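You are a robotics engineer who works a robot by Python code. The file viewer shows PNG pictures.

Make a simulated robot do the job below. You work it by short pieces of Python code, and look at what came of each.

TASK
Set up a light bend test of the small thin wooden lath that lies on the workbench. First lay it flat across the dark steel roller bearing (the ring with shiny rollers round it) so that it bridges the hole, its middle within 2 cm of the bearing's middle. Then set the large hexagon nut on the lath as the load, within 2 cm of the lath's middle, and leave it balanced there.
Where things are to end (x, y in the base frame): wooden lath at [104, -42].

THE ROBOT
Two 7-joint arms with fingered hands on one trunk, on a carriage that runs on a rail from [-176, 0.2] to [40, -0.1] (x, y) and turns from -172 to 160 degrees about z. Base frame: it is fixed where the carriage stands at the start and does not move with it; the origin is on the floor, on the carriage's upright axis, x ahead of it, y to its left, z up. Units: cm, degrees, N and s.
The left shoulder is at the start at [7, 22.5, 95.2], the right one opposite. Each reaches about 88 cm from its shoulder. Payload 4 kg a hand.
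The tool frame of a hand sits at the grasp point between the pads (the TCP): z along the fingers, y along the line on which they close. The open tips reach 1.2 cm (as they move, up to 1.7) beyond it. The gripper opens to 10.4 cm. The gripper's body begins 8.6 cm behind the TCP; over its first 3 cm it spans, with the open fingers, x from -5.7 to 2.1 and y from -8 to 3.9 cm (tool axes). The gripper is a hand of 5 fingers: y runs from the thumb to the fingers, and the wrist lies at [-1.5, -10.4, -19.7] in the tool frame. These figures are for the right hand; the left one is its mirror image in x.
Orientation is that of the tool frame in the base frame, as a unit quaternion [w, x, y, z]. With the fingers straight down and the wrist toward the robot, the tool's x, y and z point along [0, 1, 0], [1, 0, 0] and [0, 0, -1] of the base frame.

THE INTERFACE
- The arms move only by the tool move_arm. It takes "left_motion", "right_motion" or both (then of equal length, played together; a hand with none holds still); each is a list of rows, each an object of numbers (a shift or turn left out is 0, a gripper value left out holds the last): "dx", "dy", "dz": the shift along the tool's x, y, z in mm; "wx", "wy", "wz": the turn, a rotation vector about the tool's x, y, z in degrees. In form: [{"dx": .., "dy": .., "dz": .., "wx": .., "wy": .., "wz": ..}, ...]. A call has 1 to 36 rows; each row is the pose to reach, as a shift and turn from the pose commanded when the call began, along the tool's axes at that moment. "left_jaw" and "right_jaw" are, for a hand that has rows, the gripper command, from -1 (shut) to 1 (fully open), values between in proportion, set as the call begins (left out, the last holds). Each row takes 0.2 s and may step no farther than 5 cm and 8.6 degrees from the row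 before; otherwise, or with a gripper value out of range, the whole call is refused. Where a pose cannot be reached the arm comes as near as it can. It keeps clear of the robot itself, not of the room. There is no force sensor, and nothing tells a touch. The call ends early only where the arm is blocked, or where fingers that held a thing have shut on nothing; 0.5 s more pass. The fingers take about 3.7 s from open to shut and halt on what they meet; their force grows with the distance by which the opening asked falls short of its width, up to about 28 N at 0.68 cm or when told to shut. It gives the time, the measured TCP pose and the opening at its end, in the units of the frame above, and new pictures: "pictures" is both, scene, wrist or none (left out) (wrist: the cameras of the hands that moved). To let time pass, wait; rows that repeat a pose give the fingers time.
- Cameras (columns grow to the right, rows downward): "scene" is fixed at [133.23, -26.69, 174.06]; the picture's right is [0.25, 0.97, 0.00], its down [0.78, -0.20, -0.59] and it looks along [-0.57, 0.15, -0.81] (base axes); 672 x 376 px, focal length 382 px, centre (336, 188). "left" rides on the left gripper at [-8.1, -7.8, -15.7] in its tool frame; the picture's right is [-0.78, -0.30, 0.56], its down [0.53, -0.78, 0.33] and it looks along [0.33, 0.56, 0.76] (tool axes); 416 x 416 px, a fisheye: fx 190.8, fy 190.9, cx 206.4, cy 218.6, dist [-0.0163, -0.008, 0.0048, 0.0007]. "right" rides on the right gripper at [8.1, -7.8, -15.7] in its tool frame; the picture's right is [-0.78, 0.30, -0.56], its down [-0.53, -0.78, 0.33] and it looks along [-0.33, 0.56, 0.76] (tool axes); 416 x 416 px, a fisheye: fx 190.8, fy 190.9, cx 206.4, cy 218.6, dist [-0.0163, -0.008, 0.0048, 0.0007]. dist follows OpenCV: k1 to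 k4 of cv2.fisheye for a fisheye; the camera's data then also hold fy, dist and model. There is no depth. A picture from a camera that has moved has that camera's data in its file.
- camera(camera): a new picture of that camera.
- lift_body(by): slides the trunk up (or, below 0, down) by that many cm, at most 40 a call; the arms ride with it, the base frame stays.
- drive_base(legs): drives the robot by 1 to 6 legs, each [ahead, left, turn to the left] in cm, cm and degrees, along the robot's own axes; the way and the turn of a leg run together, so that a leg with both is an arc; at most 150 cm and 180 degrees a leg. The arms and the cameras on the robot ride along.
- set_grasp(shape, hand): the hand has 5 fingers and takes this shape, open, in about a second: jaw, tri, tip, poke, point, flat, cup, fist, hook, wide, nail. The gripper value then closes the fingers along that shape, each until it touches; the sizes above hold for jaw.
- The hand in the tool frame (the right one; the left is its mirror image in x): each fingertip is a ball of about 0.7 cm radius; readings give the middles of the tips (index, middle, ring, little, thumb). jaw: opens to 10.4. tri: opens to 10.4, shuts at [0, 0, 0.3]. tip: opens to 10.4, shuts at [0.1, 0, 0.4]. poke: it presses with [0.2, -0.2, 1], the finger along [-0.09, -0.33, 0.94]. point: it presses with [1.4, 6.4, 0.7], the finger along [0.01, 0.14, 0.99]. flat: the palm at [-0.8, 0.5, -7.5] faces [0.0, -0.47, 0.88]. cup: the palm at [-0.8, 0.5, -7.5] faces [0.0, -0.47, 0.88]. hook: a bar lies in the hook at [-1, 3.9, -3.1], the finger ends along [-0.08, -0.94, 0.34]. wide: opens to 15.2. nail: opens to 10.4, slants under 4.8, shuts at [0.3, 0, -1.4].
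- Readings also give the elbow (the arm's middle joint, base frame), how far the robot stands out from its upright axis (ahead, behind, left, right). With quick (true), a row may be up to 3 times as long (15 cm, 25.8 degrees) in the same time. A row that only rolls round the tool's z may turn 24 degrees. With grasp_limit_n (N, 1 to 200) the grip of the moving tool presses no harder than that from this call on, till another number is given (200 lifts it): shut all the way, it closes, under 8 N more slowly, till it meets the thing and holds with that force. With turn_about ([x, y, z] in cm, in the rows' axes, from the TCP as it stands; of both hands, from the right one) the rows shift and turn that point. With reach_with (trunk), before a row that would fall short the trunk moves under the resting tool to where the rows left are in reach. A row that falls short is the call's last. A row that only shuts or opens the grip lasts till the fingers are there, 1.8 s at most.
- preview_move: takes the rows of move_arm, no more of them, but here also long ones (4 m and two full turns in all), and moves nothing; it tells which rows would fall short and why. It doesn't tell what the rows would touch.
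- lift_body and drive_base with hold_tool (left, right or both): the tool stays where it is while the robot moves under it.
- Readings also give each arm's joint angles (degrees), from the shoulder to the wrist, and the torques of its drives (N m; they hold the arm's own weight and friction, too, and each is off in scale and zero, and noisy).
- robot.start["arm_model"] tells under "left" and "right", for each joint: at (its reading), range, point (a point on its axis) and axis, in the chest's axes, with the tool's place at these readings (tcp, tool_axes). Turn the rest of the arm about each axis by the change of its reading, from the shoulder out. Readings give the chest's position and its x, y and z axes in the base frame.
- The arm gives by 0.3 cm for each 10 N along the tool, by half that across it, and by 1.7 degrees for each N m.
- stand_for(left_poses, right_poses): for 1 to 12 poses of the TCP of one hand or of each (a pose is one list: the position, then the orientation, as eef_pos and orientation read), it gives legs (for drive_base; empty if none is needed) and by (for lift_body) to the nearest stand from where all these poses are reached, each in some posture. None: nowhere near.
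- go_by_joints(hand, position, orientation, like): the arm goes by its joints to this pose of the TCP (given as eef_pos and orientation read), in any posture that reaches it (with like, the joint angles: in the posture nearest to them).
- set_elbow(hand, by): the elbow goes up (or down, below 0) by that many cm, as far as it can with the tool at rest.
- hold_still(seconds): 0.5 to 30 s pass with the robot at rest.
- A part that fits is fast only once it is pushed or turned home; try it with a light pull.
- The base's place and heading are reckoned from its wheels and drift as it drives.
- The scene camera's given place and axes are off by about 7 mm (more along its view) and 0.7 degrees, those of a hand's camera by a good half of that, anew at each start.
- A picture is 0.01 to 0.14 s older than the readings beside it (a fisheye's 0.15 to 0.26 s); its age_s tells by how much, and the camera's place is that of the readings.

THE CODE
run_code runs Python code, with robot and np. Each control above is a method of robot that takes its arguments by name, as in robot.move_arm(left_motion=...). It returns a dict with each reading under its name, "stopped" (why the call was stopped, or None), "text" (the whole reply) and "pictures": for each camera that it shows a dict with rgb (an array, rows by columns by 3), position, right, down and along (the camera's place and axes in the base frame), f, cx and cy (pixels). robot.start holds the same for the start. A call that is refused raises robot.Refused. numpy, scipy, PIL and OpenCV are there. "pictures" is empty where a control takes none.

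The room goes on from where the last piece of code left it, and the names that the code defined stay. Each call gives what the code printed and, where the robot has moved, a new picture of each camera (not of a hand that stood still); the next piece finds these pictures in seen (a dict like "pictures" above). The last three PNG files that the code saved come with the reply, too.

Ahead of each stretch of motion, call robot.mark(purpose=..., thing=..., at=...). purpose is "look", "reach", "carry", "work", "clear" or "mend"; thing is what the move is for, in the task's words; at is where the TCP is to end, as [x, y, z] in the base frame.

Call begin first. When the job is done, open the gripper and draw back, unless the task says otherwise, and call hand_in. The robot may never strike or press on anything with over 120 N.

Request:
begin()

```text
The code runs in /workdir/runs/start0.
time: 0.0
left_eef_pos: [55.01, 13.53, 118.25]
left_orientation: [0.0, 0.708, 0.707, 0.0]
left_opening: 10.37
left_shape: jaw
left_fingertips: [[-0.62, 5.75, 0.23], [1.15, 5.87, 0.32], [2.87, 5.95, 0.0], [4.37, 5.73, -1.88], [0.03, -5.86, 0.23]]
left_joint angles: [122.5, 20.3, -58.5, 66.1, 72.8, -115.2, 40.8]
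left_joint torques: [21.71, 0.4, 5.4, -0.45, -0.53, 0.59, 0.08]
left_elbow: [33.69, 32.81, 113.38]
right_eef_pos: [58.56, -27.55, 115.1]
right_orientation: [0.0, 0.707, 0.707, 0.001]
right_opening: 10.38
right_shape: jaw
right_fingertips: [[0.6, 5.76, 0.24], [-1.11, 5.93, 0.34], [-2.78, 5.88, -0.06], [-4.26, 5.79, -1.87], [0.02, -5.86, 0.19]]
right_joint angles: [113.2, 31.6, -48.0, 65.8, 62.8, -115.2, 23.6]
right_joint torques: [16.22, -3.45, 4.02, -0.32, -0.07, 0.61, 0.22]
right_elbow: [33.86, -38.93, 108.07]
trunk travel left (down, up): [-44.7, 49.3]
robot x, y, heading: [-0.15, -0.07, -0.5]
stands out: [66.2, 198.0, 40.8, 46.9]
chest position: [0.03, 0.0, 95.13]
chest axes: [[1.0, 0.0, 0.0], [0.0, 1.0, 0.0], [0.0, 0.0, 1.0]]
at 0 s; pictures: scene, right, left
```

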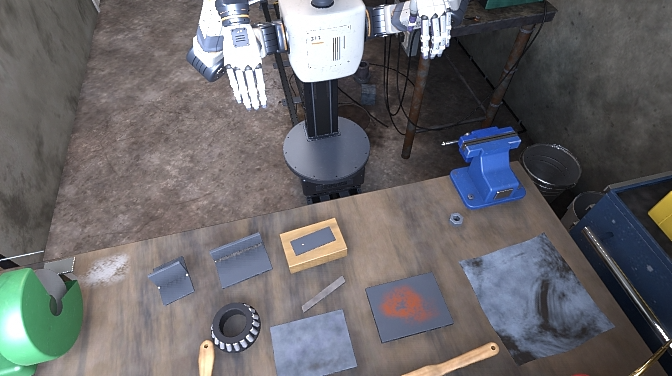

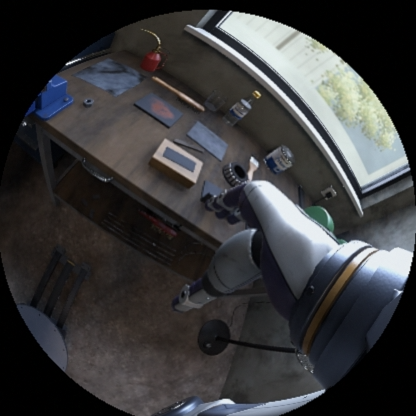

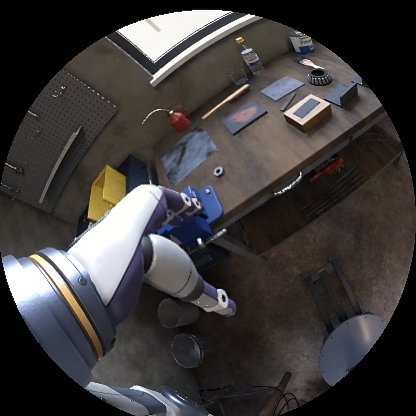

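```python
from PIL import Image
import cv2, json
S=robot.start
print(S.keys())
for k,p in S['pictures'].items():
    print(k,{a:(b if a!='rgb' else b.shape) for a,b in p.items()})
print(json.dumps(S['arm_model'],default=str))
im=Image.fromarray(S['pictures']['scene']['rgb'])
im.resize((1680,940),Image.LANCZOS).save('s_all.png')
im.crop((180,200,380,376)).resize((1200,1056),Image.LANCZOS).save('s_a.png')
im.crop((400,160,520,260)).resize((1080,900),Image.LANCZOS).save('s_b.png')
```

```text
dict_keys(['stopped', 'text', 'time', 'left_eef_pos', 'left_orientation', 'left_opening', 'left_shape', 'left_fingertips', 'left_joint angles', 'left_joint torques', 'left_elbow', 'right_eef_pos', 'right_orientation', 'right_opening', 'right_shape', 'right_fingertips', 'right_joint angles', 'right_joint torques', 'right_elbow', 'trunk travel left (down, up)', 'robot x, y, heading', 'stands out', 'chest position', 'chest axes', 'pictures', 'arm_model'])
scene {'position': array([133.23, -26.69, 174.06]), 'right': array([0.2488, 0.9685, 0.    ]), 'down': array([ 0.7819, -0.2009, -0.5901]), 'along': array([-0.5715,  0.1468, -0.8073]), 'f': 381.5, 'cx': 336.0, 'cy': 188.0, 'age_s': 0.017, 'rgb': (376, 672, 3)}
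right {'position': array([ 50.95, -19.35, 130.86]), 'right': array([ 0.2975, -0.7755,  0.5567]), 'down': array([-0.7767, -0.5358, -0.3311]), 'along': array([ 0.5551, -0.3339, -0.7619]), 'f': 190.8, 'cx': 206.4, 'cy': 218.6, 'fy': 190.9, 'dist': array([-0.0163, -0.008 ,  0.0048,  0.0007]), 'model': 'fisheye', 'age_s': 0.241, 'rgb': (416, 416, 3)}
left {'position': array([ 47.29,   5.45, 134.03]), 'right': array([-0.2951, -0.7756, -0.5581]), 'down': array([-0.7767,  0.5348, -0.3326]), 'along': array([ 0.5564,  0.3354, -0.7602]), 'f': 190.8, 'cx': 206.4, 'cy': 218.6, 'fy': 190.9, 'dist': array([-0.0163, -0.008 ,  0.0048,  0.0007]), 'model': 'fisheye', 'age_s': 0.19, 'rgb': (416, 416, 3)}
{"left": {"at": [122.52, 20.29, -58.54, 66.13, 72.76, -115.17, 40.79], "range": [[-66.0, 170.0], [-23.0, 147.0], [-147.0, 147.0], [2.0, 144.0], [-164.0, 164.0], [-115.0, 115.0], [-172.0, 172.0]], "point": [[7.0, 15.5, 0.0], [7.0, 22.5, 0.0], [15.07, 26.04, 5.14], [33.83, 32.69, 18.34], [38.28, 27.92, 26.48], [44.63, 15.05, 42.84], [47.94, 15.05, 38.45]], "axis": [[0.0, -1.0, 0.0], [-0.5376, 0.0, 0.8432], [-0.7909, -0.3467, -0.5043], [0.6112, -0.4895, -0.622], [-0.2916, 0.5913, -0.7519], [-0.5216, -0.7572, -0.3932], [-0.6017, -0.0002, 0.7987]], "slides": [false, false, false, false, false, false, false], "tcp": [55.07, 13.55, 23.12], "tool_axes": [[-0.0003, 1.0, 0.0001], [1.0, 0.0003, -0.0002], [-0.0002, 0.0001, -1.0]]}, "right": {"at": [113.19, 31.57, -47.97, 65.82, 62.8, -115.17, 23.64], "range": [[-66.0, 170.0], [-23.0, 147.0], [-147.0, 147.0], [2.0, 144.0], [-164.0, 164.0], [-115.0, 115.0], [-172.0, 172.0]], "point": [[7.0, -15.5, 0.0], [7.0, -22.5, 0.0], [14.99, -27.84, 3.42], [33.82, -39.03, 12.94], [39.33, -36.79, 21.51], [48.17, -28.89, 39.76], [51.48, -28.89, 35.37]], "axis": [[0.0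, -1.0, 0.0], [0.3937, 0.0, -0.9192], [0.7832, -0.5235, 0.3355], [-0.6146, -0.5704, 0.5448], [0.4064, 0.363, 0.8385], [0.3203, -0.9161, 0.2413], [0.6017, 0.0, -0.7988]], "slides": [false, false, false, false, false, false, false], "tcp": [58.61, -27.39, 20.03], "tool_axes": [[0.0, 1.0, 0.0], [1.0, 0.0, -0.0002], [-0.0002, 0.0, -1.0]]}}
at 0 s; pictures: s_all.png, s_a.png, s_b.png
```

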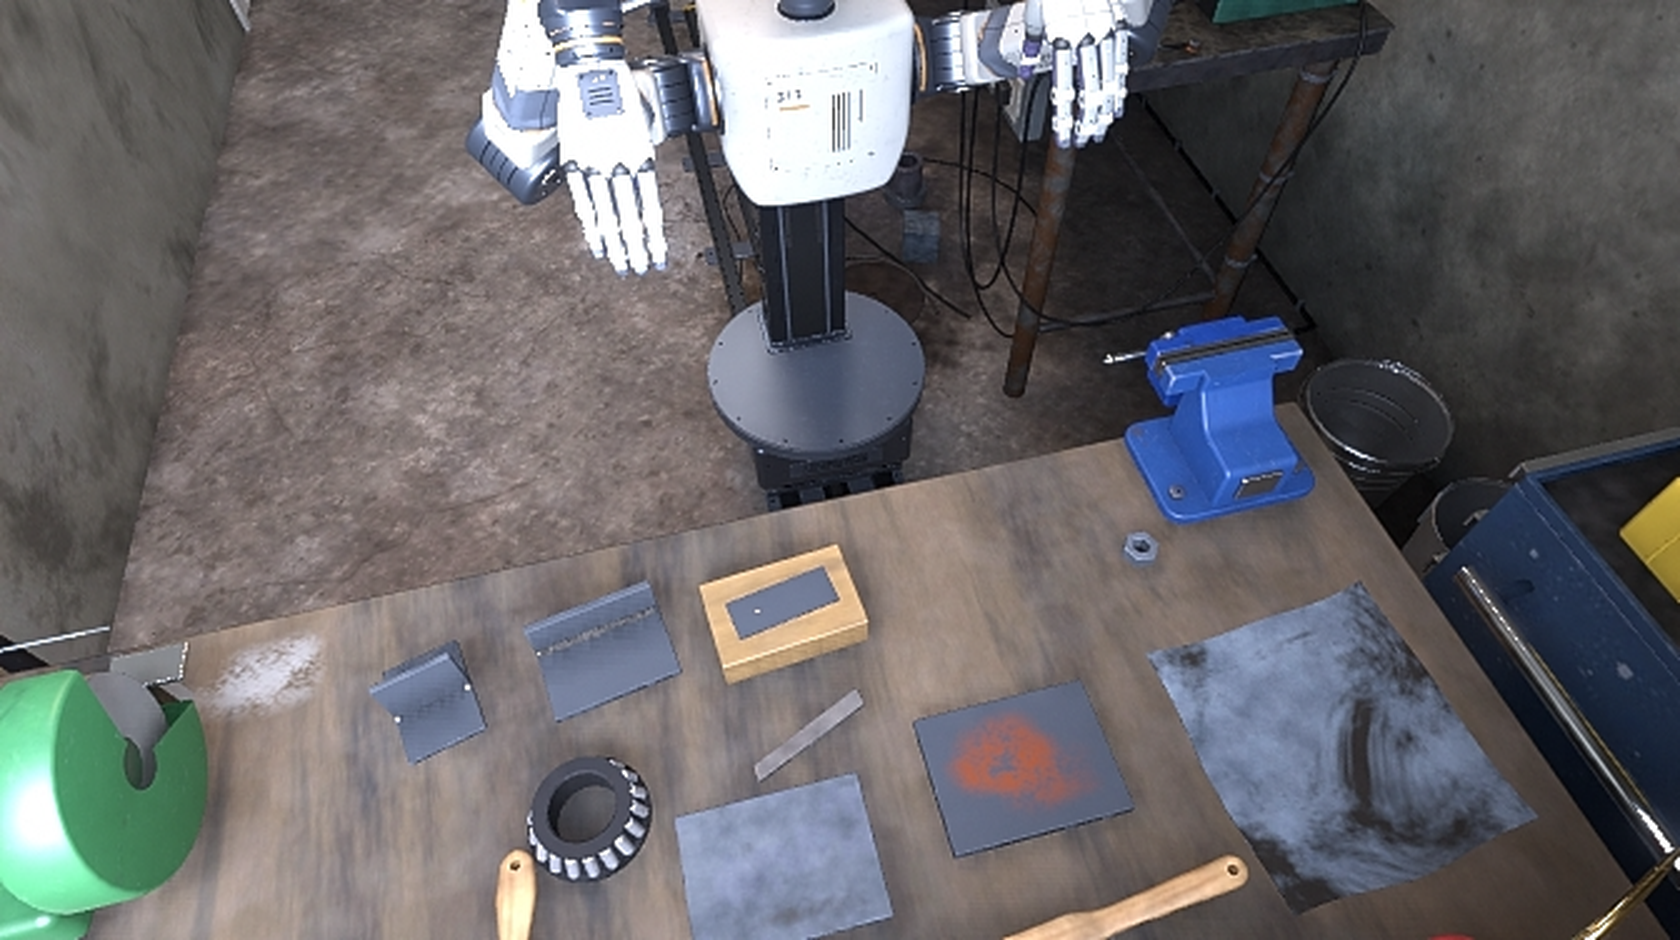

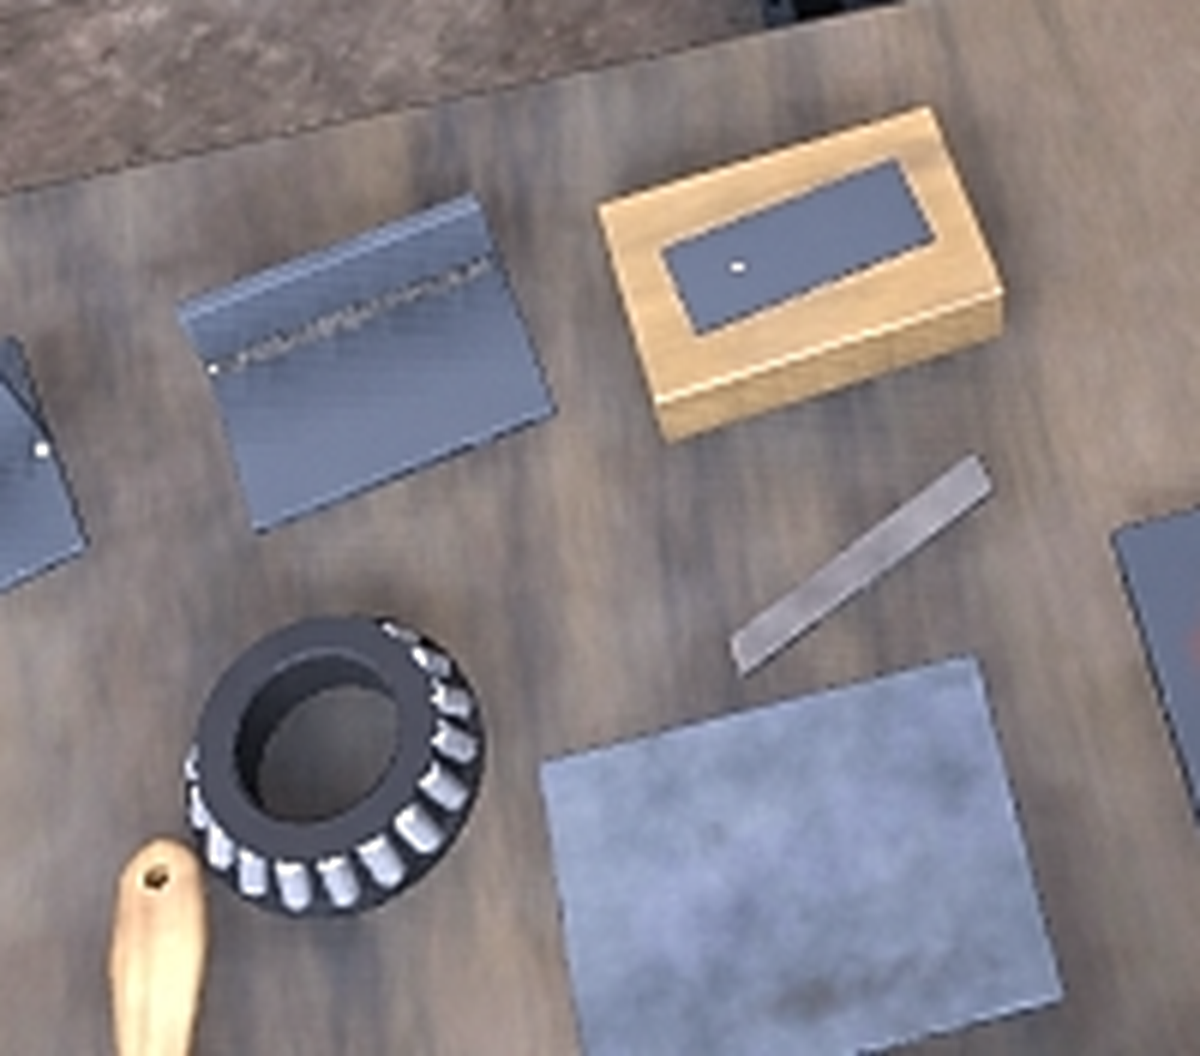

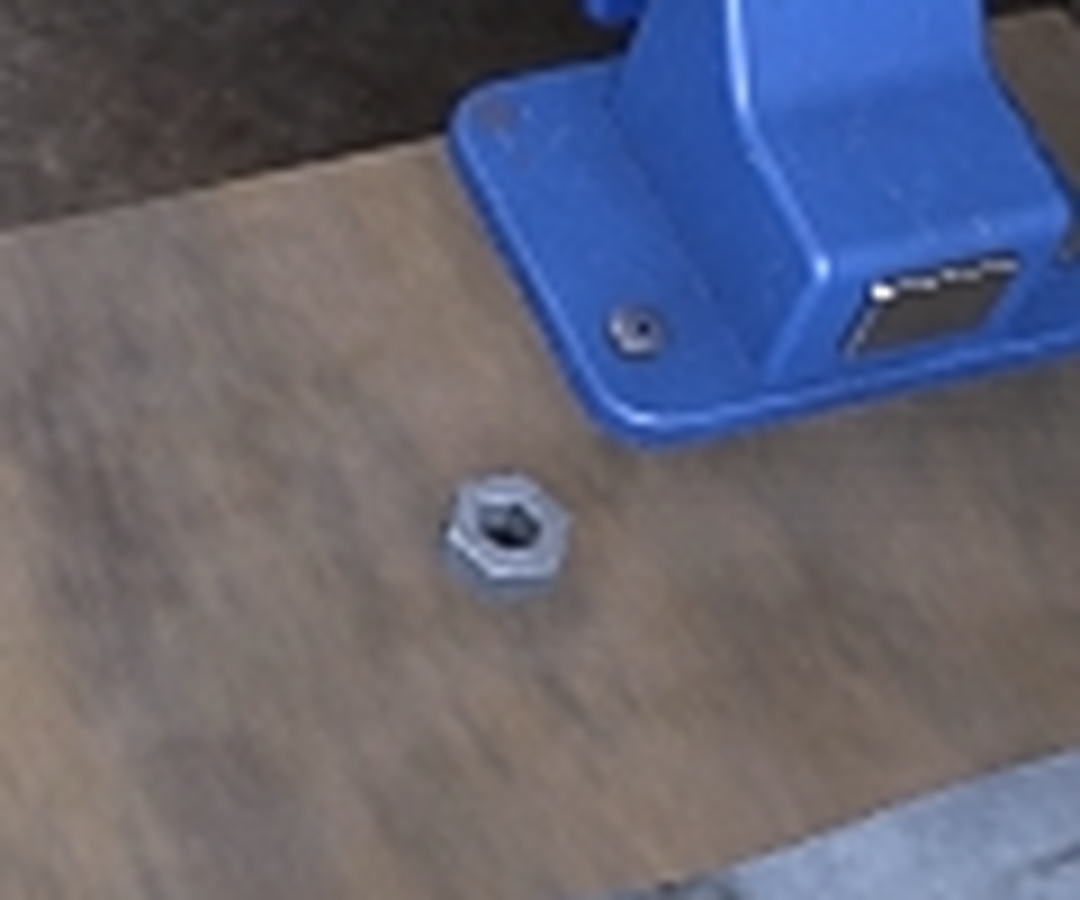

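```python
def ray(p,u,v):
    if p.get('model')=='fisheye':
        K=np.array([[p['f'],0,p['cx']],[0,p['fy'],p['cy']],[0,0,1]])
        xd=(u-p['cx'])/p['f']; yd=(v-p['cy'])/p['fy']; td=np.hypot(xd,yd); t=td; k=p['dist']
        for _ in range(20):
            t=td/(1+k[0]*t**2+k[1]*t**4+k[2]*t**6+k[3]*t**8)
        d=np.array([np.sin(t)*xd/td,np.sin(t)*yd/td,np.cos(t)])
    else:
        d=np.array([(u-p['cx'])/p['f'],(v-p['cy'])/p['f'],1.]); d/=np.linalg.norm(d)
    return np.array(p['position'],float), d[0]*np.array(p['right'])+d[1]*np.array(p['down'])+d[2]*np.array(p['along'])
def proj(p,X):
    d=np.array(X,float)-p['position']; x,y,z=d@p['right'],d@p['down'],d@p['along']
    if p.get('model')=='fisheye':
        r=np.hypot(x,y); t=np.arctan2(r,z); k=p['dist']; td=t*(1+k[0]*t**2+k[1]*t**4+k[2]*t**6+k[3]*t**8)
        return np.array([p['cx']+p['f']*td*x/r,p['cy']+p['fy']*td*y/r]).T
    return np.array([p['cx']+p['f']*x/z,p['cy']+p['f']*y/z]).T
def onz(p,u,v,z):
    o,d=ray(p,u,v); return o+d*(z-o[2])/d[2]
def tri(obs):
    A=np.zeros((3,3));b=np.zeros(3);R=[]
    for p,u,v in obs:
        o,d=ray(p,u,v);d=d/np.linalg.norm(d);M=np.eye(3)-np.outer(d,d);A+=M;b+=M@o;R.append((o,M))
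    X=np.linalg.solve(A,b); return X,[float(np.linalg.norm(M@(X-o))) for o,M in R]
def crop(p,box,s,name,gamma=1.0):
    a=(255*(np.clip(p['rgb'],0,255)/255.)**gamma).astype(np.uint8)
    Image.fromarray(a).crop(box).resize((int((box[2]-box[0])*s),int((box[3]-box[1])*s)),Image.BICUBIC).save(name)
def avg(cam,n=4):
    ps=[robot.camera(camera=cam)['pictures'][cam] for _ in range(n)]
    p=dict(ps[-1]); p['rgb']=np.mean([q['rgb'] for q in ps],0); return p
np.set_printoptions(precision=2,suppress=True)
P0={c:avg(c) for c in ['scene','left','right']}
crop(P0['right'],(70,70,270,220),6,'r0.png',0.7)
crop(P0['left'],(190,50,370,200),6,'l0.png',0.7)
print(robot.camera(camera='scene')['text'])
```

```text
taken
at 0 s; pictures: r0.png, l0.png
```

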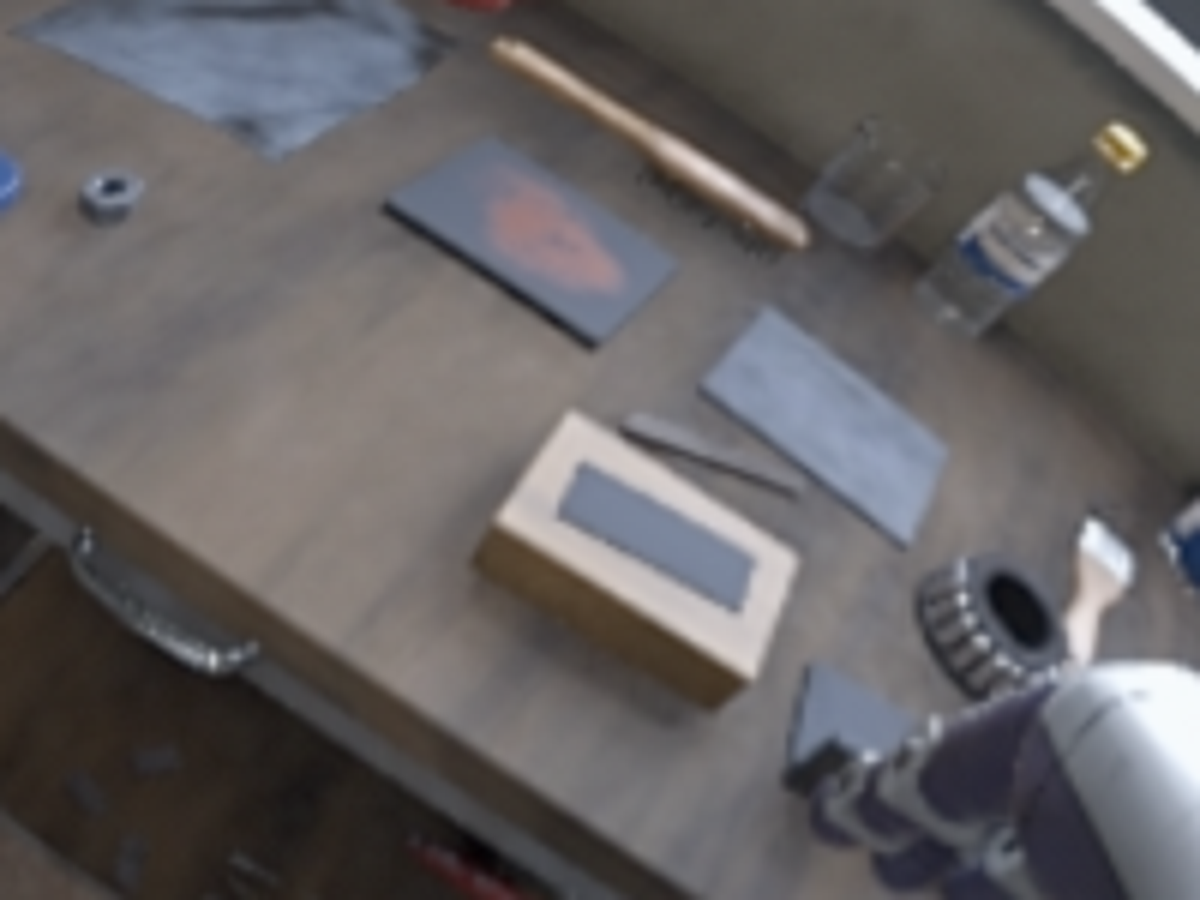

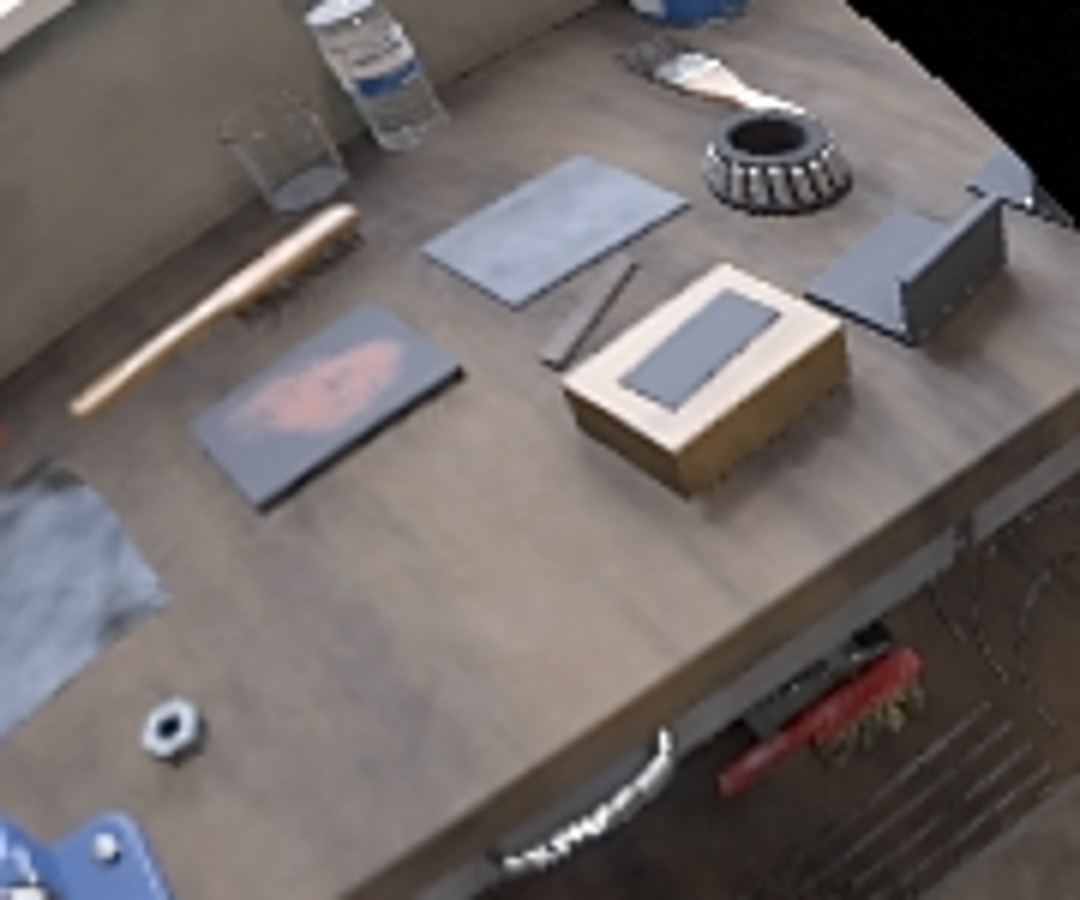

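```python
sa=lambda x,y:(180+x/6,200+y/6); sl=lambda x,y:(x/2.5,y/2.5); sb=lambda x,y:(400+x/9,160+y/9)
rr=lambda x,y:(70+x/6,70+y/6); ll=lambda x,y:(190+x/6,50+y/6)
C={'blkNR':(sa(598,207),rr(752,680),ll(843,322)),'blkNL':(sa(930,107),rr(495,520),ll(677,453)),
'blkFL':(sa(1004,288),rr(571,410),ll(562,381)),'blkFR':(sa(657,404),rr(800,558),ll(724,263)),
'plNR':(sa(541,765),rr(906,545),ll(690,203)),'plNL':(sa(975,657),rr(700,385),ll(515,305)),'plFL':(sa(1062,996),rr(768,306),ll(422,250)),
'ruNR':(sl(915,720),rr(595,342),ll(463,366)),'ruNL':(sl(1082,680),rr(385,200),ll(260,505)),'ruFL':(sl(1134,808),rr(492,137),ll(188,428)),'ruFR':(sl(955,853),rr(680,264),ll(366,302)),
'cloth':(sl(1149,655),rr(275,160),ll(168,600)),'nut':(sb(510,525),rr(113,187),ll(171,727)),'brg':(sa(316,735),rr(1020,610),ll(768,137))}
for k,(s,r,l) in C.items():
    X,e=tri([(P0['scene'],*s),(P0['right'],*r),(P0['left'],*l)])
    X2,_=tri([(P0['scene'],*s),(P0['right'],*r)]);X3,_=tri([(P0['scene'],*s),(P0['left'],*l)]);X4,_=tri([(P0['right'],*r),(P0['left'],*l)])
    print(k,X,np.array(e),X2,X3,X4)
crop(P0['scene'],(290,265,356,321),16,'s_a.png')
crop(P0['scene'],(440,203,472,235),28,'s_b.png')
crop(P0['scene'],(200,293,270,363),14,'s_c.png',0.7)
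```

```text
blkNR [ 86.05 -28.83  93.37] [0.26 0.19 0.14] [ 86.03 -28.8   93.24] [ 86.11 -28.73  93.48] [ 86.09 -29.    93.31]
blkNL [ 84.83 -15.05  93.38] [0.52 0.32 0.21] [ 84.88 -14.94  93.28] [ 84.82 -14.87  93.49] [ 84.92 -15.34  93.22]
blkFL [ 93.64 -14.3   93.39] [0.51 0.36 0.2 ] [ 93.65 -14.2   93.25] [ 93.65 -14.12  93.57] [ 93.86 -14.6   93.14]
blkFR [ 94.98 -28.12  93.25] [0.31 0.24 0.13] [ 94.96 -28.08  93.13] [ 95.02 -27.99  93.36] [ 95.19 -28.38  93.05]
plNR [106.1  -34.56  89.78] [0.16 0.1  0.15] [106.11 -34.52  89.66] [106.13 -34.53  89.88] [105.83 -34.52  89.98]
plNL [106.21 -18.68  89.88] [0.4  0.25 0.28] [106.23 -18.55  89.65] [106.26 -18.59  90.08] [105.93 -18.83  90.05]
plFL [118.12 -18.76  89.74] [0.36 0.21 0.22] [118.16 -18.65  89.57] [118.14 -18.68  89.9 ] [117.95 -18.92  89.81]
ruNR [103.   -12.37  90.48] [0.48 0.32 0.32] [103.01 -12.2   90.22] [103.06 -12.27  90.74] [102.77 -12.59  90.6 ]
ruNL [103.27   3.4   90.47] [0.91 0.55 0.46] [103.31   3.73  90.21] [103.28   3.56  90.84] [103.16   2.94  90.38]
ruFL [115.32   3.37  90.27] [0.73 0.56 0.26] [115.35   3.56  90.07] [115.29   3.56  90.61] [115.92   3.11  89.77]
ruFR [115.02 -12.38  90.41] [0.34 0.44 0.23] [114.97 -12.36  90.18] [115.04 -12.22  90.72] [115.97 -12.63  89.78]
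cloth [102.28  11.17  89.48] [0.75 0.68 0.19] [102.25  11.32  89.29] [102.23  11.38  89.88] [103.26  11.14  88.54]
nut [91.66 14.74 91.02] [0.95 0.7  0.29] [91.65 14.98 90.88] [91.59 14.95 91.44] [92.26 14.59 90.23]
brg [104.17 -41.65  92.88] [0.06 0.07 0.05] [104.15 -41.65  92.83] [104.19 -41.61  92.93] [104.27 -41.74  92.81]
at 0 s; pictures: s_a.png, s_b.png, s_c.png
```

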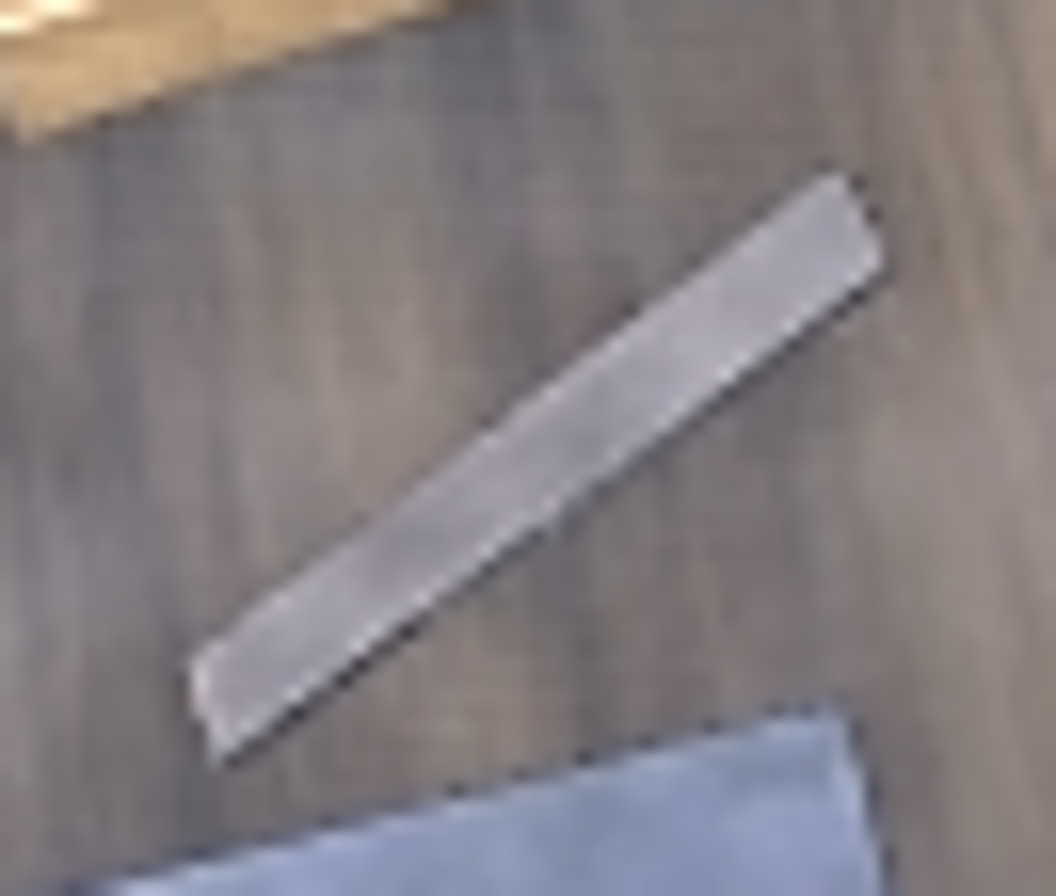

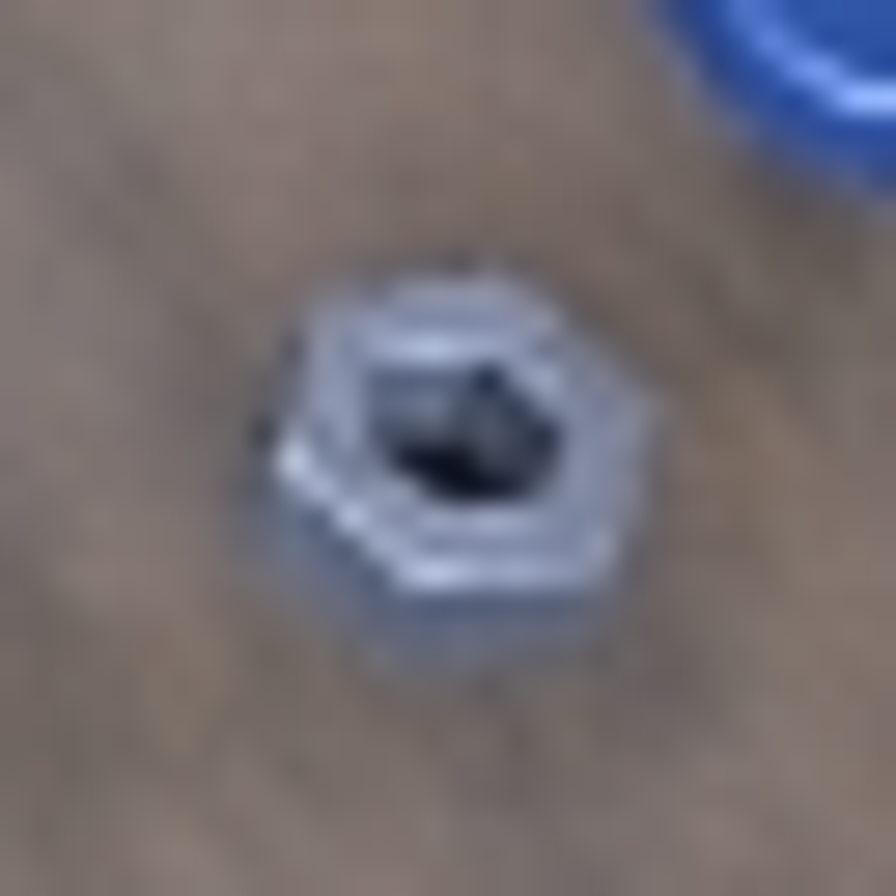

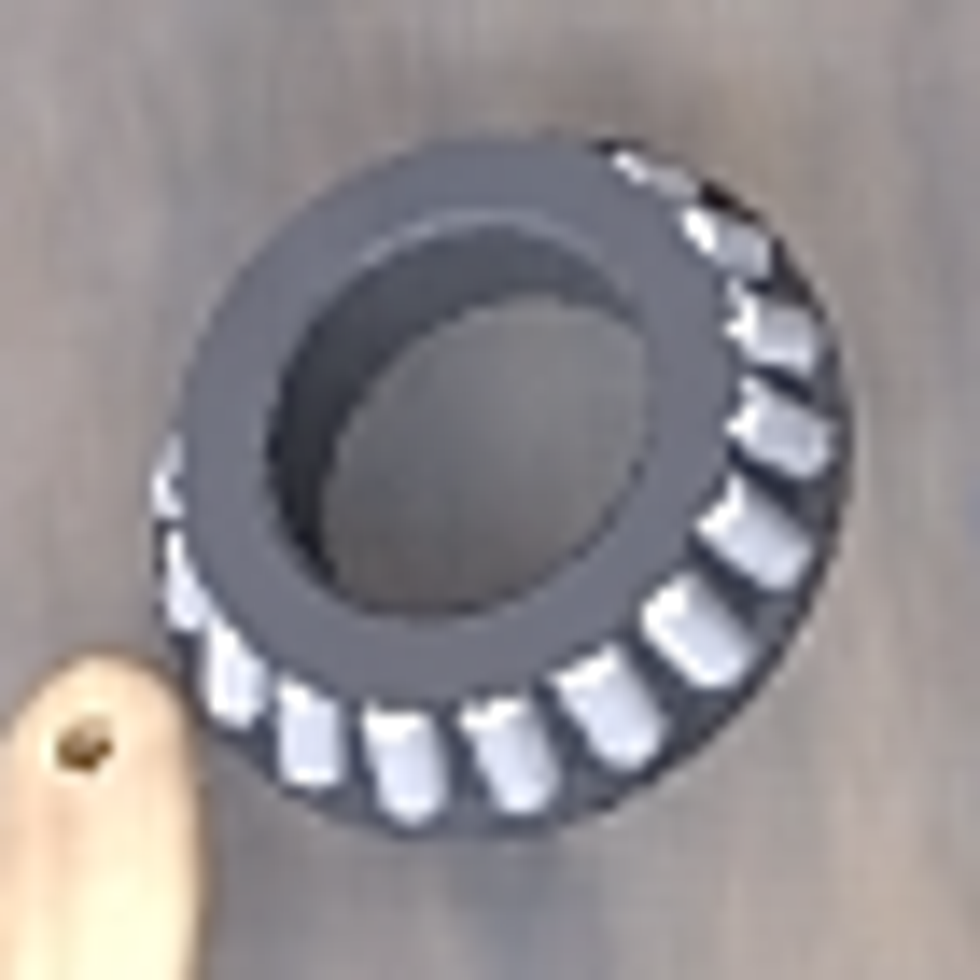

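```python
from scipy.spatial.transform import Rotation as Rot
sc=P0['scene']
lc=[(290+x/16,265+y/16) for x,y in [(187,668),(838,168),(887,258),(220,763)]]
L=np.array([onz(sc,*c,89.9) for c in lc]);print(L,L.mean(0))
d=(L[1]+L[2]-L[0]-L[3])/2;print(np.linalg.norm(d),np.degrees(np.arctan2(d[1],d[0])),np.linalg.norm(L[0]-L[3]),np.linalg.norm(L[1]-L[2]))
nc=[(440+x/28,203+y/28) for x,y in [(322,290),(510,272),(658,405),(608,580),(410,590),(272,460)]]
N=np.array([onz(sc,*c,91.1) for c in nc]);print(N,N.mean(0))
for n in N: e=n-N.mean(0);print(np.linalg.norm(e),np.degrees(np.arctan2(e[1],e[0])))
for pts in ([(490,137),(735,360),(420,700),(178,470)],[(480,212),(652,390),(420,620),(262,440)]):
    B=np.array([onz(sc,200+x/14,293+y/14,92.9) for x,y in pts]);print(B.mean(0),np.linalg.norm(B-B.mean(0),axis=1))
for nm,uv,z in [('edge',(70,260),89.4),('edge',(450,175),89.4),('viseFR',(470,209),90.4),('viseNR',(450,173),90.4),('brush',(206,346),91),('T top',(210,252),94),('T top',(260,233),94)]: print(nm,onz(sc,*uv,z))
def Rdown(yaw):
    return Rot.from_euler('z',yaw,degrees=True)*Rot.from_matrix(np.array([[0,1,0],[1,0,0],[0,0,-1.]]).T)
def q(R): x,y,z,w=R.as_quat(); return [w,x,y,z]
def pose(p,R): return [float(a) for a in list(p)+q(R)]
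print(robot.stand_for(right_poses=[pose([101,-22,89],Rdown(25)),pose([101,-22,100],Rdown(25)),pose([104,-42,92],Rdown(25))])['text'])
print(robot.stand_for(right_poses=[pose([101,-22,89],Rdown(25)),pose([104,-42,92],Rdown(25)),pose([91.6,15,89],Rdown(45))])['text'])
print(robot.stand_for(left_poses=[pose([104,-42,92],Rdown(-45)),pose([91.6,15,89],Rdown(-15))])['text'])
crop(P0['left'],(130,150,260,280),8,'l0.png',0.7)
crop(P0['right'],(10,50,130,170),8,'r0.png',0.7)
crop(P0['scene'],(420,110,550,240),8,'s_b.png',0.8)
```

```text
[[103.46 -26.93  89.9 ]
 [ 98.59 -16.25  89.9 ]
 [100.1  -15.92  89.9 ]
 [104.87 -26.75  89.9 ]] [101.76 -21.46  89.9 ]
11.786581461639456 114.16022857493172 1.4218997055405764 1.549001337780892
[[89.7  15.12 91.1 ]
 [89.95 16.88 91.1 ]
 [91.6  17.56 91.1 ]
 [93.19 16.32 91.1 ]
 [92.84 14.55 91.1 ]
 [91.27 13.92 91.1 ]] [91.42 15.72 91.1 ]
1.8279129956791884 -160.82296737319683
1.874838161861446 141.99621906452896
1.8495398808340064 84.48267383292044
1.8612172103386315 18.558802293064165
1.8432949566123418 -39.75301590329173
1.8152030232661862 -94.91750582989712
[104.18 -41.59  92.9 ] [4.19 4.13 4.11 4.1 ]
[104.19 -41.63  92.9 ] [3.03 2.93 2.98 2.83]
edge [ 78.18 -78.89  89.4 ]
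edge [76.9  20.96 89.4 ]
viseFR [89.29 20.72 90.4 ]
viseNR [76.91 20.69 90.4 ]
brush [106.97 -47.73  91.  ]
T top [ 87.07 -44.96  94.  ]
T top [ 84.95 -33.07  94.  ]
legs: [[40.05, -0.06, 0.0], [0.0, 0.0, 15.0]]
by: 0.0
legs: [[40.05, -0.06, 0.0], [0.0, 0.0, 15.0]]
by: 0.0
legs: [[37.64, -0.05, 0.0], [0.0, 0.0, -60.0]]
by: 10.0
at 0 s; pictures: scene, l0.png, r0.png, s_b.png
```

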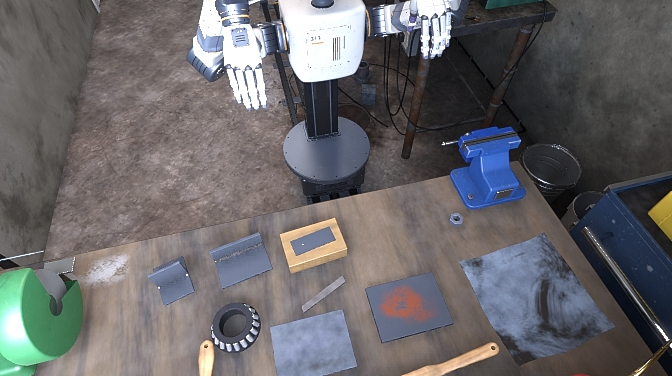

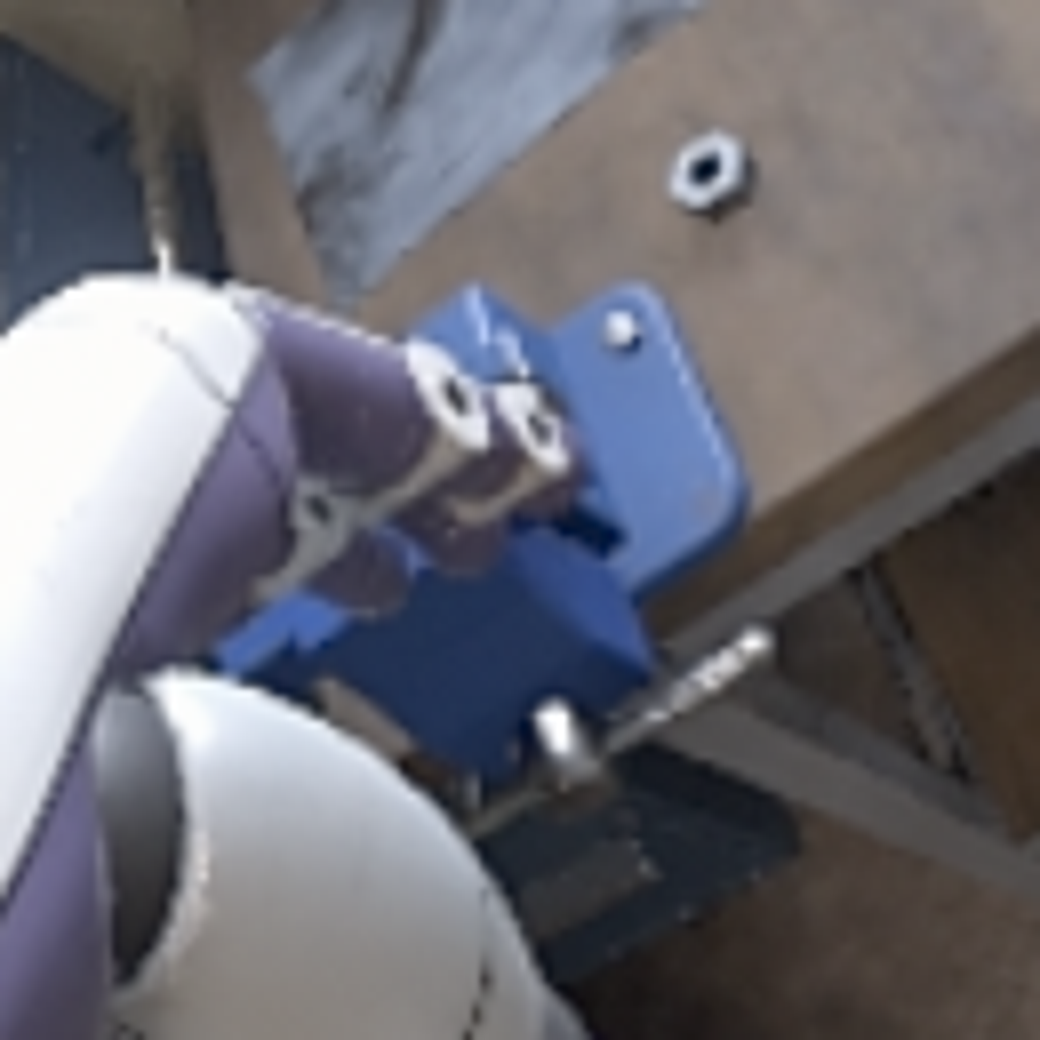

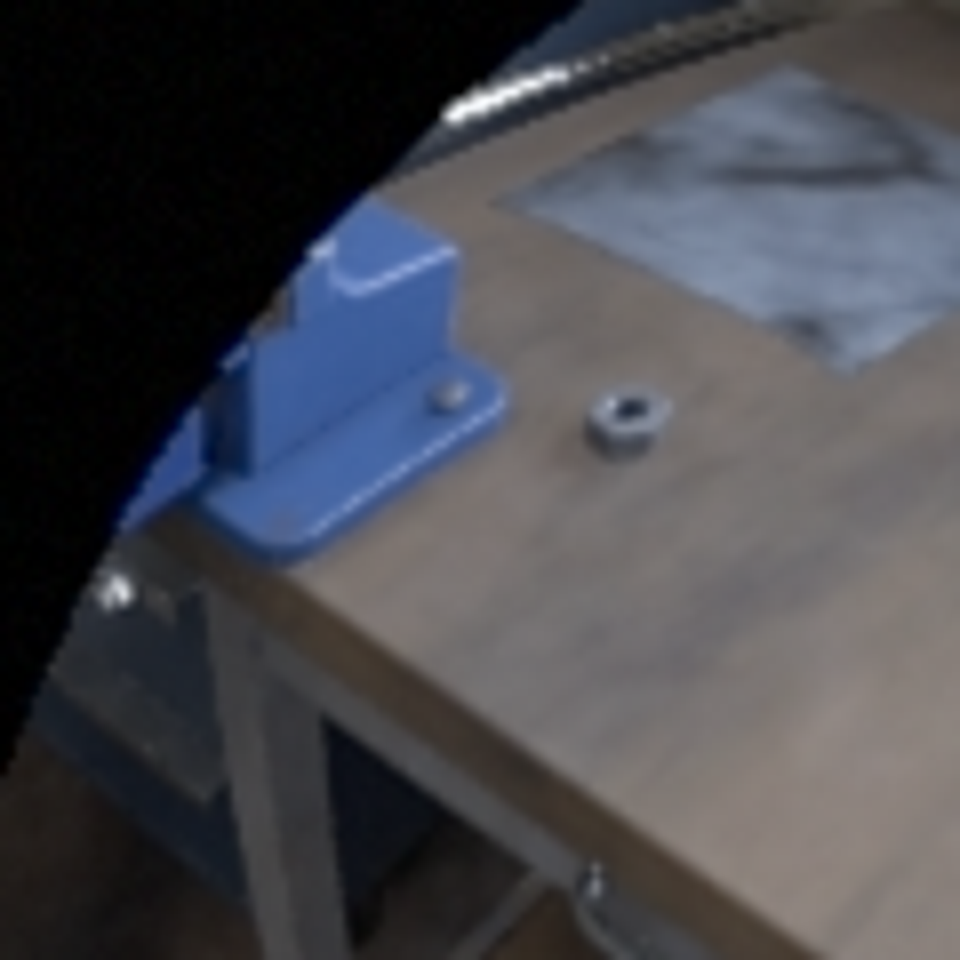

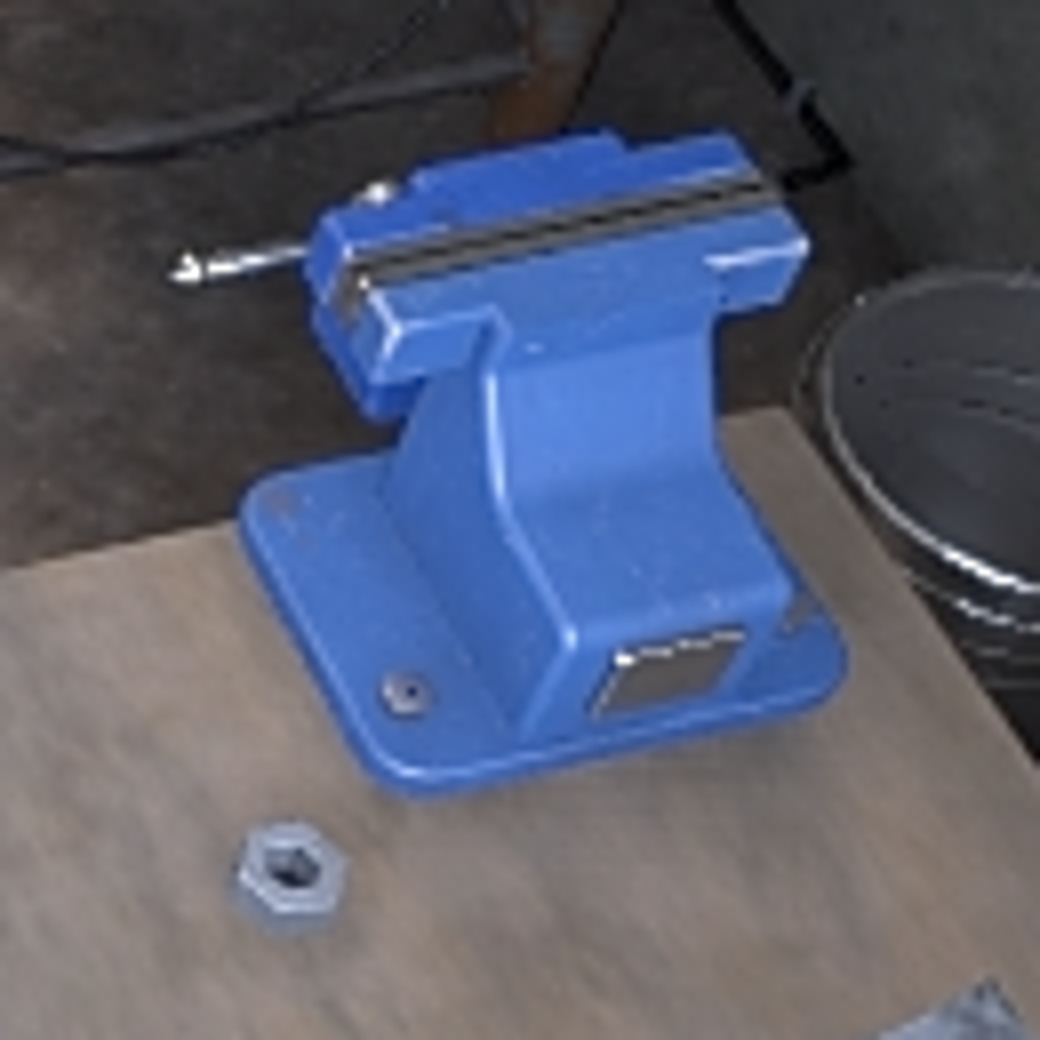

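```python
print('stand base',onz(P0['right'],213,337,2))
print('vise jaw top if y=22.5', [onz(sc,420+365/8,110+283/8,z) for z in (100,103,106)], [onz(sc,420+785/8,110+205/8,z) for z in (100,103,106)])
print('handle',tri([(sc,420+185/8,110+268/8),(P0['left'],130+755/8,150+642/8),(P0['right'],10+115/8,50+592/8)]))
crop(P0['right'],(0,0,416,416),2.6,'r0.png',0.6)
crop(P0['left'],(0,0,416,416),2.6,'l0.png',0.6)
from scipy.optimize import least_squares
AM=S['arm_model']['right']
def fk(qs):
    R=np.eye(3);t=np.zeros(3);pts=[]
    for i in range(7):
        p=np.array(AM['point'][i]);a=np.array(AM['axis'][i]);pts.append(R@p+t)
        Ri=Rot.from_rotvec(a/np.linalg.norm(a)*np.radians(qs[i]-AM['at'][i])).as_matrix()
        t=t+R@(p-Ri@p);R=R@Ri
    return R@np.array(AM['tcp'])+t,R@np.array(AM['tool_axes']).T,pts
def ik(p,R,q0):
    rg=np.array(AM['range'])
    def f(x):
        t,M,_=fk(x);return np.r_[t-p,Rot.from_matrix(M@R.as_matrix().T).as_rotvec()*50,(x-q0)*0.003]
    r=least_squares(f,np.clip(q0,rg[:,0]+.1,rg[:,1]-.1),bounds=(rg[:,0],rg[:,1]));return r.x,np.linalg.norm(r.fun[:6])
for bx,by in [(38,15),(38,22),(38,30)]:
    ch=np.array([bx,0,95.1+by]);q0=np.array(AM['at']);print(bx,by)
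    for p,y in [([58.5+bx,-27.5,115],0),([101.7,-21.5,89],24),([104.2,-41.6,92.5],24),([104.2,-41.6,92.5],10),([91.5,15,89],51)]:
        q0,e=ik(np.array(p)-ch,Rdown(y),q0);print(p,y,q0,round(e,2),fk(q0)[2][3]+ch)
```

```text
stand base [  51.83 -118.35    2.  ]
vise jaw top if y=22.5 [array([ 75.86,  23.09, 100.  ]), array([ 78.18,  21.07, 103.  ]), array([ 80.51,  19.06, 106.  ])] [array([ 76.12,  38.24, 100.  ]), array([ 78.43,  35.61, 103.  ]), array([ 80.75,  32.98, 106.  ])]
handle (array([69.99, 19.74, 94.55]), [1.0225778954210643, 0.3292336563155381, 0.751743496267902])
38 15
[96.5, -27.5, 115] 0 [  91.47   44.53  -46.21   93.09   65.34 -106.91   35.21] 0.0 [ 70.21 -45.31 112.13]
[101.7, -21.5, 89] 24 [ 63.01  44.94 -53.09  93.86  61.55 -71.79  16.  ] 0.0 [ 68.   -45.38  99.73]
[104.2, -41.6, 92.5] 24 [ 65.51  54.2  -43.91  71.03  77.64 -73.15 -16.54] 0.0 [ 64.72 -49.26 102.69]
[104.2, -41.6, 92.5] 10 [ 64.29  55.53 -44.81  77.24  68.25 -71.91   2.62] 0.0 [ 64.   -49.73 102.52]
[91.5, 15, 89] 51 [ 67.89   3.66 -65.28  88.74  50.82 -76.97  23.58] 0.0 [ 76.86 -22.85  98.05]
38 22
[96.5, -27.5, 115] 0 [ 82.73  49.53 -47.86 100.85  64.22 -99.82  38.69] 0.0 [ 68.18 -47.4  115.49]
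[101.7, -21.5, 89] 24 [ 57.67  45.27 -57.14  92.07  58.14 -63.03  16.22] 0.0 [ 66.81 -45.47 104.57]
[104.2, -41.6, 92.5] 24 [ 59.1   54.61 -46.61  70.47  78.69 -64.36 -18.37] 0.0 [ 63.62 -49.37 107.55]
[104.2, -41.6, 92.5] 10 [ 57.73  55.92 -47.36  76.7   67.72 -62.93   2.6 ] 0.0 [ 62.86 -49.83 107.42]
[91.5, 15, 89] 51 [ 61.01   4.39 -68.16  86.93  45.35 -70.84  22.04] 0.0 [ 75.13 -23.25 101.25]
38 30
[96.5, -27.5, 115] 0 [ 74.04  54.32 -51.81 106.62  60.96 -90.1   42.19] 0.0 [ 65.64 -49.2  120.48]
[101.7, -21.5, 89] 24 [ 53.2   44.03 -62.73  86.83  54.81 -52.56  16.28] 0.0 [ 66.11 -44.85 110.44]
[104.2, -41.6, 92.5] 24 [ 53.63  52.92 -50.36  66.23  80.42 -54.68 -22.33] 0.0 [ 63.25 -48.69 113.23]
[104.2, -41.6, 92.5] 10 [ 51.99  54.27 -50.93  72.68  67.17 -52.81   1.28] 0.0 [ 62.41 -49.19 113.08]
[91.5, 15, 89] 51 [ 53.82   4.18 -70.67  81.6   39.94 -62.7   19.38] 0.0 [ 72.87 -23.09 105.53]
at 0 s; pictures: r0.png, l0.png
```

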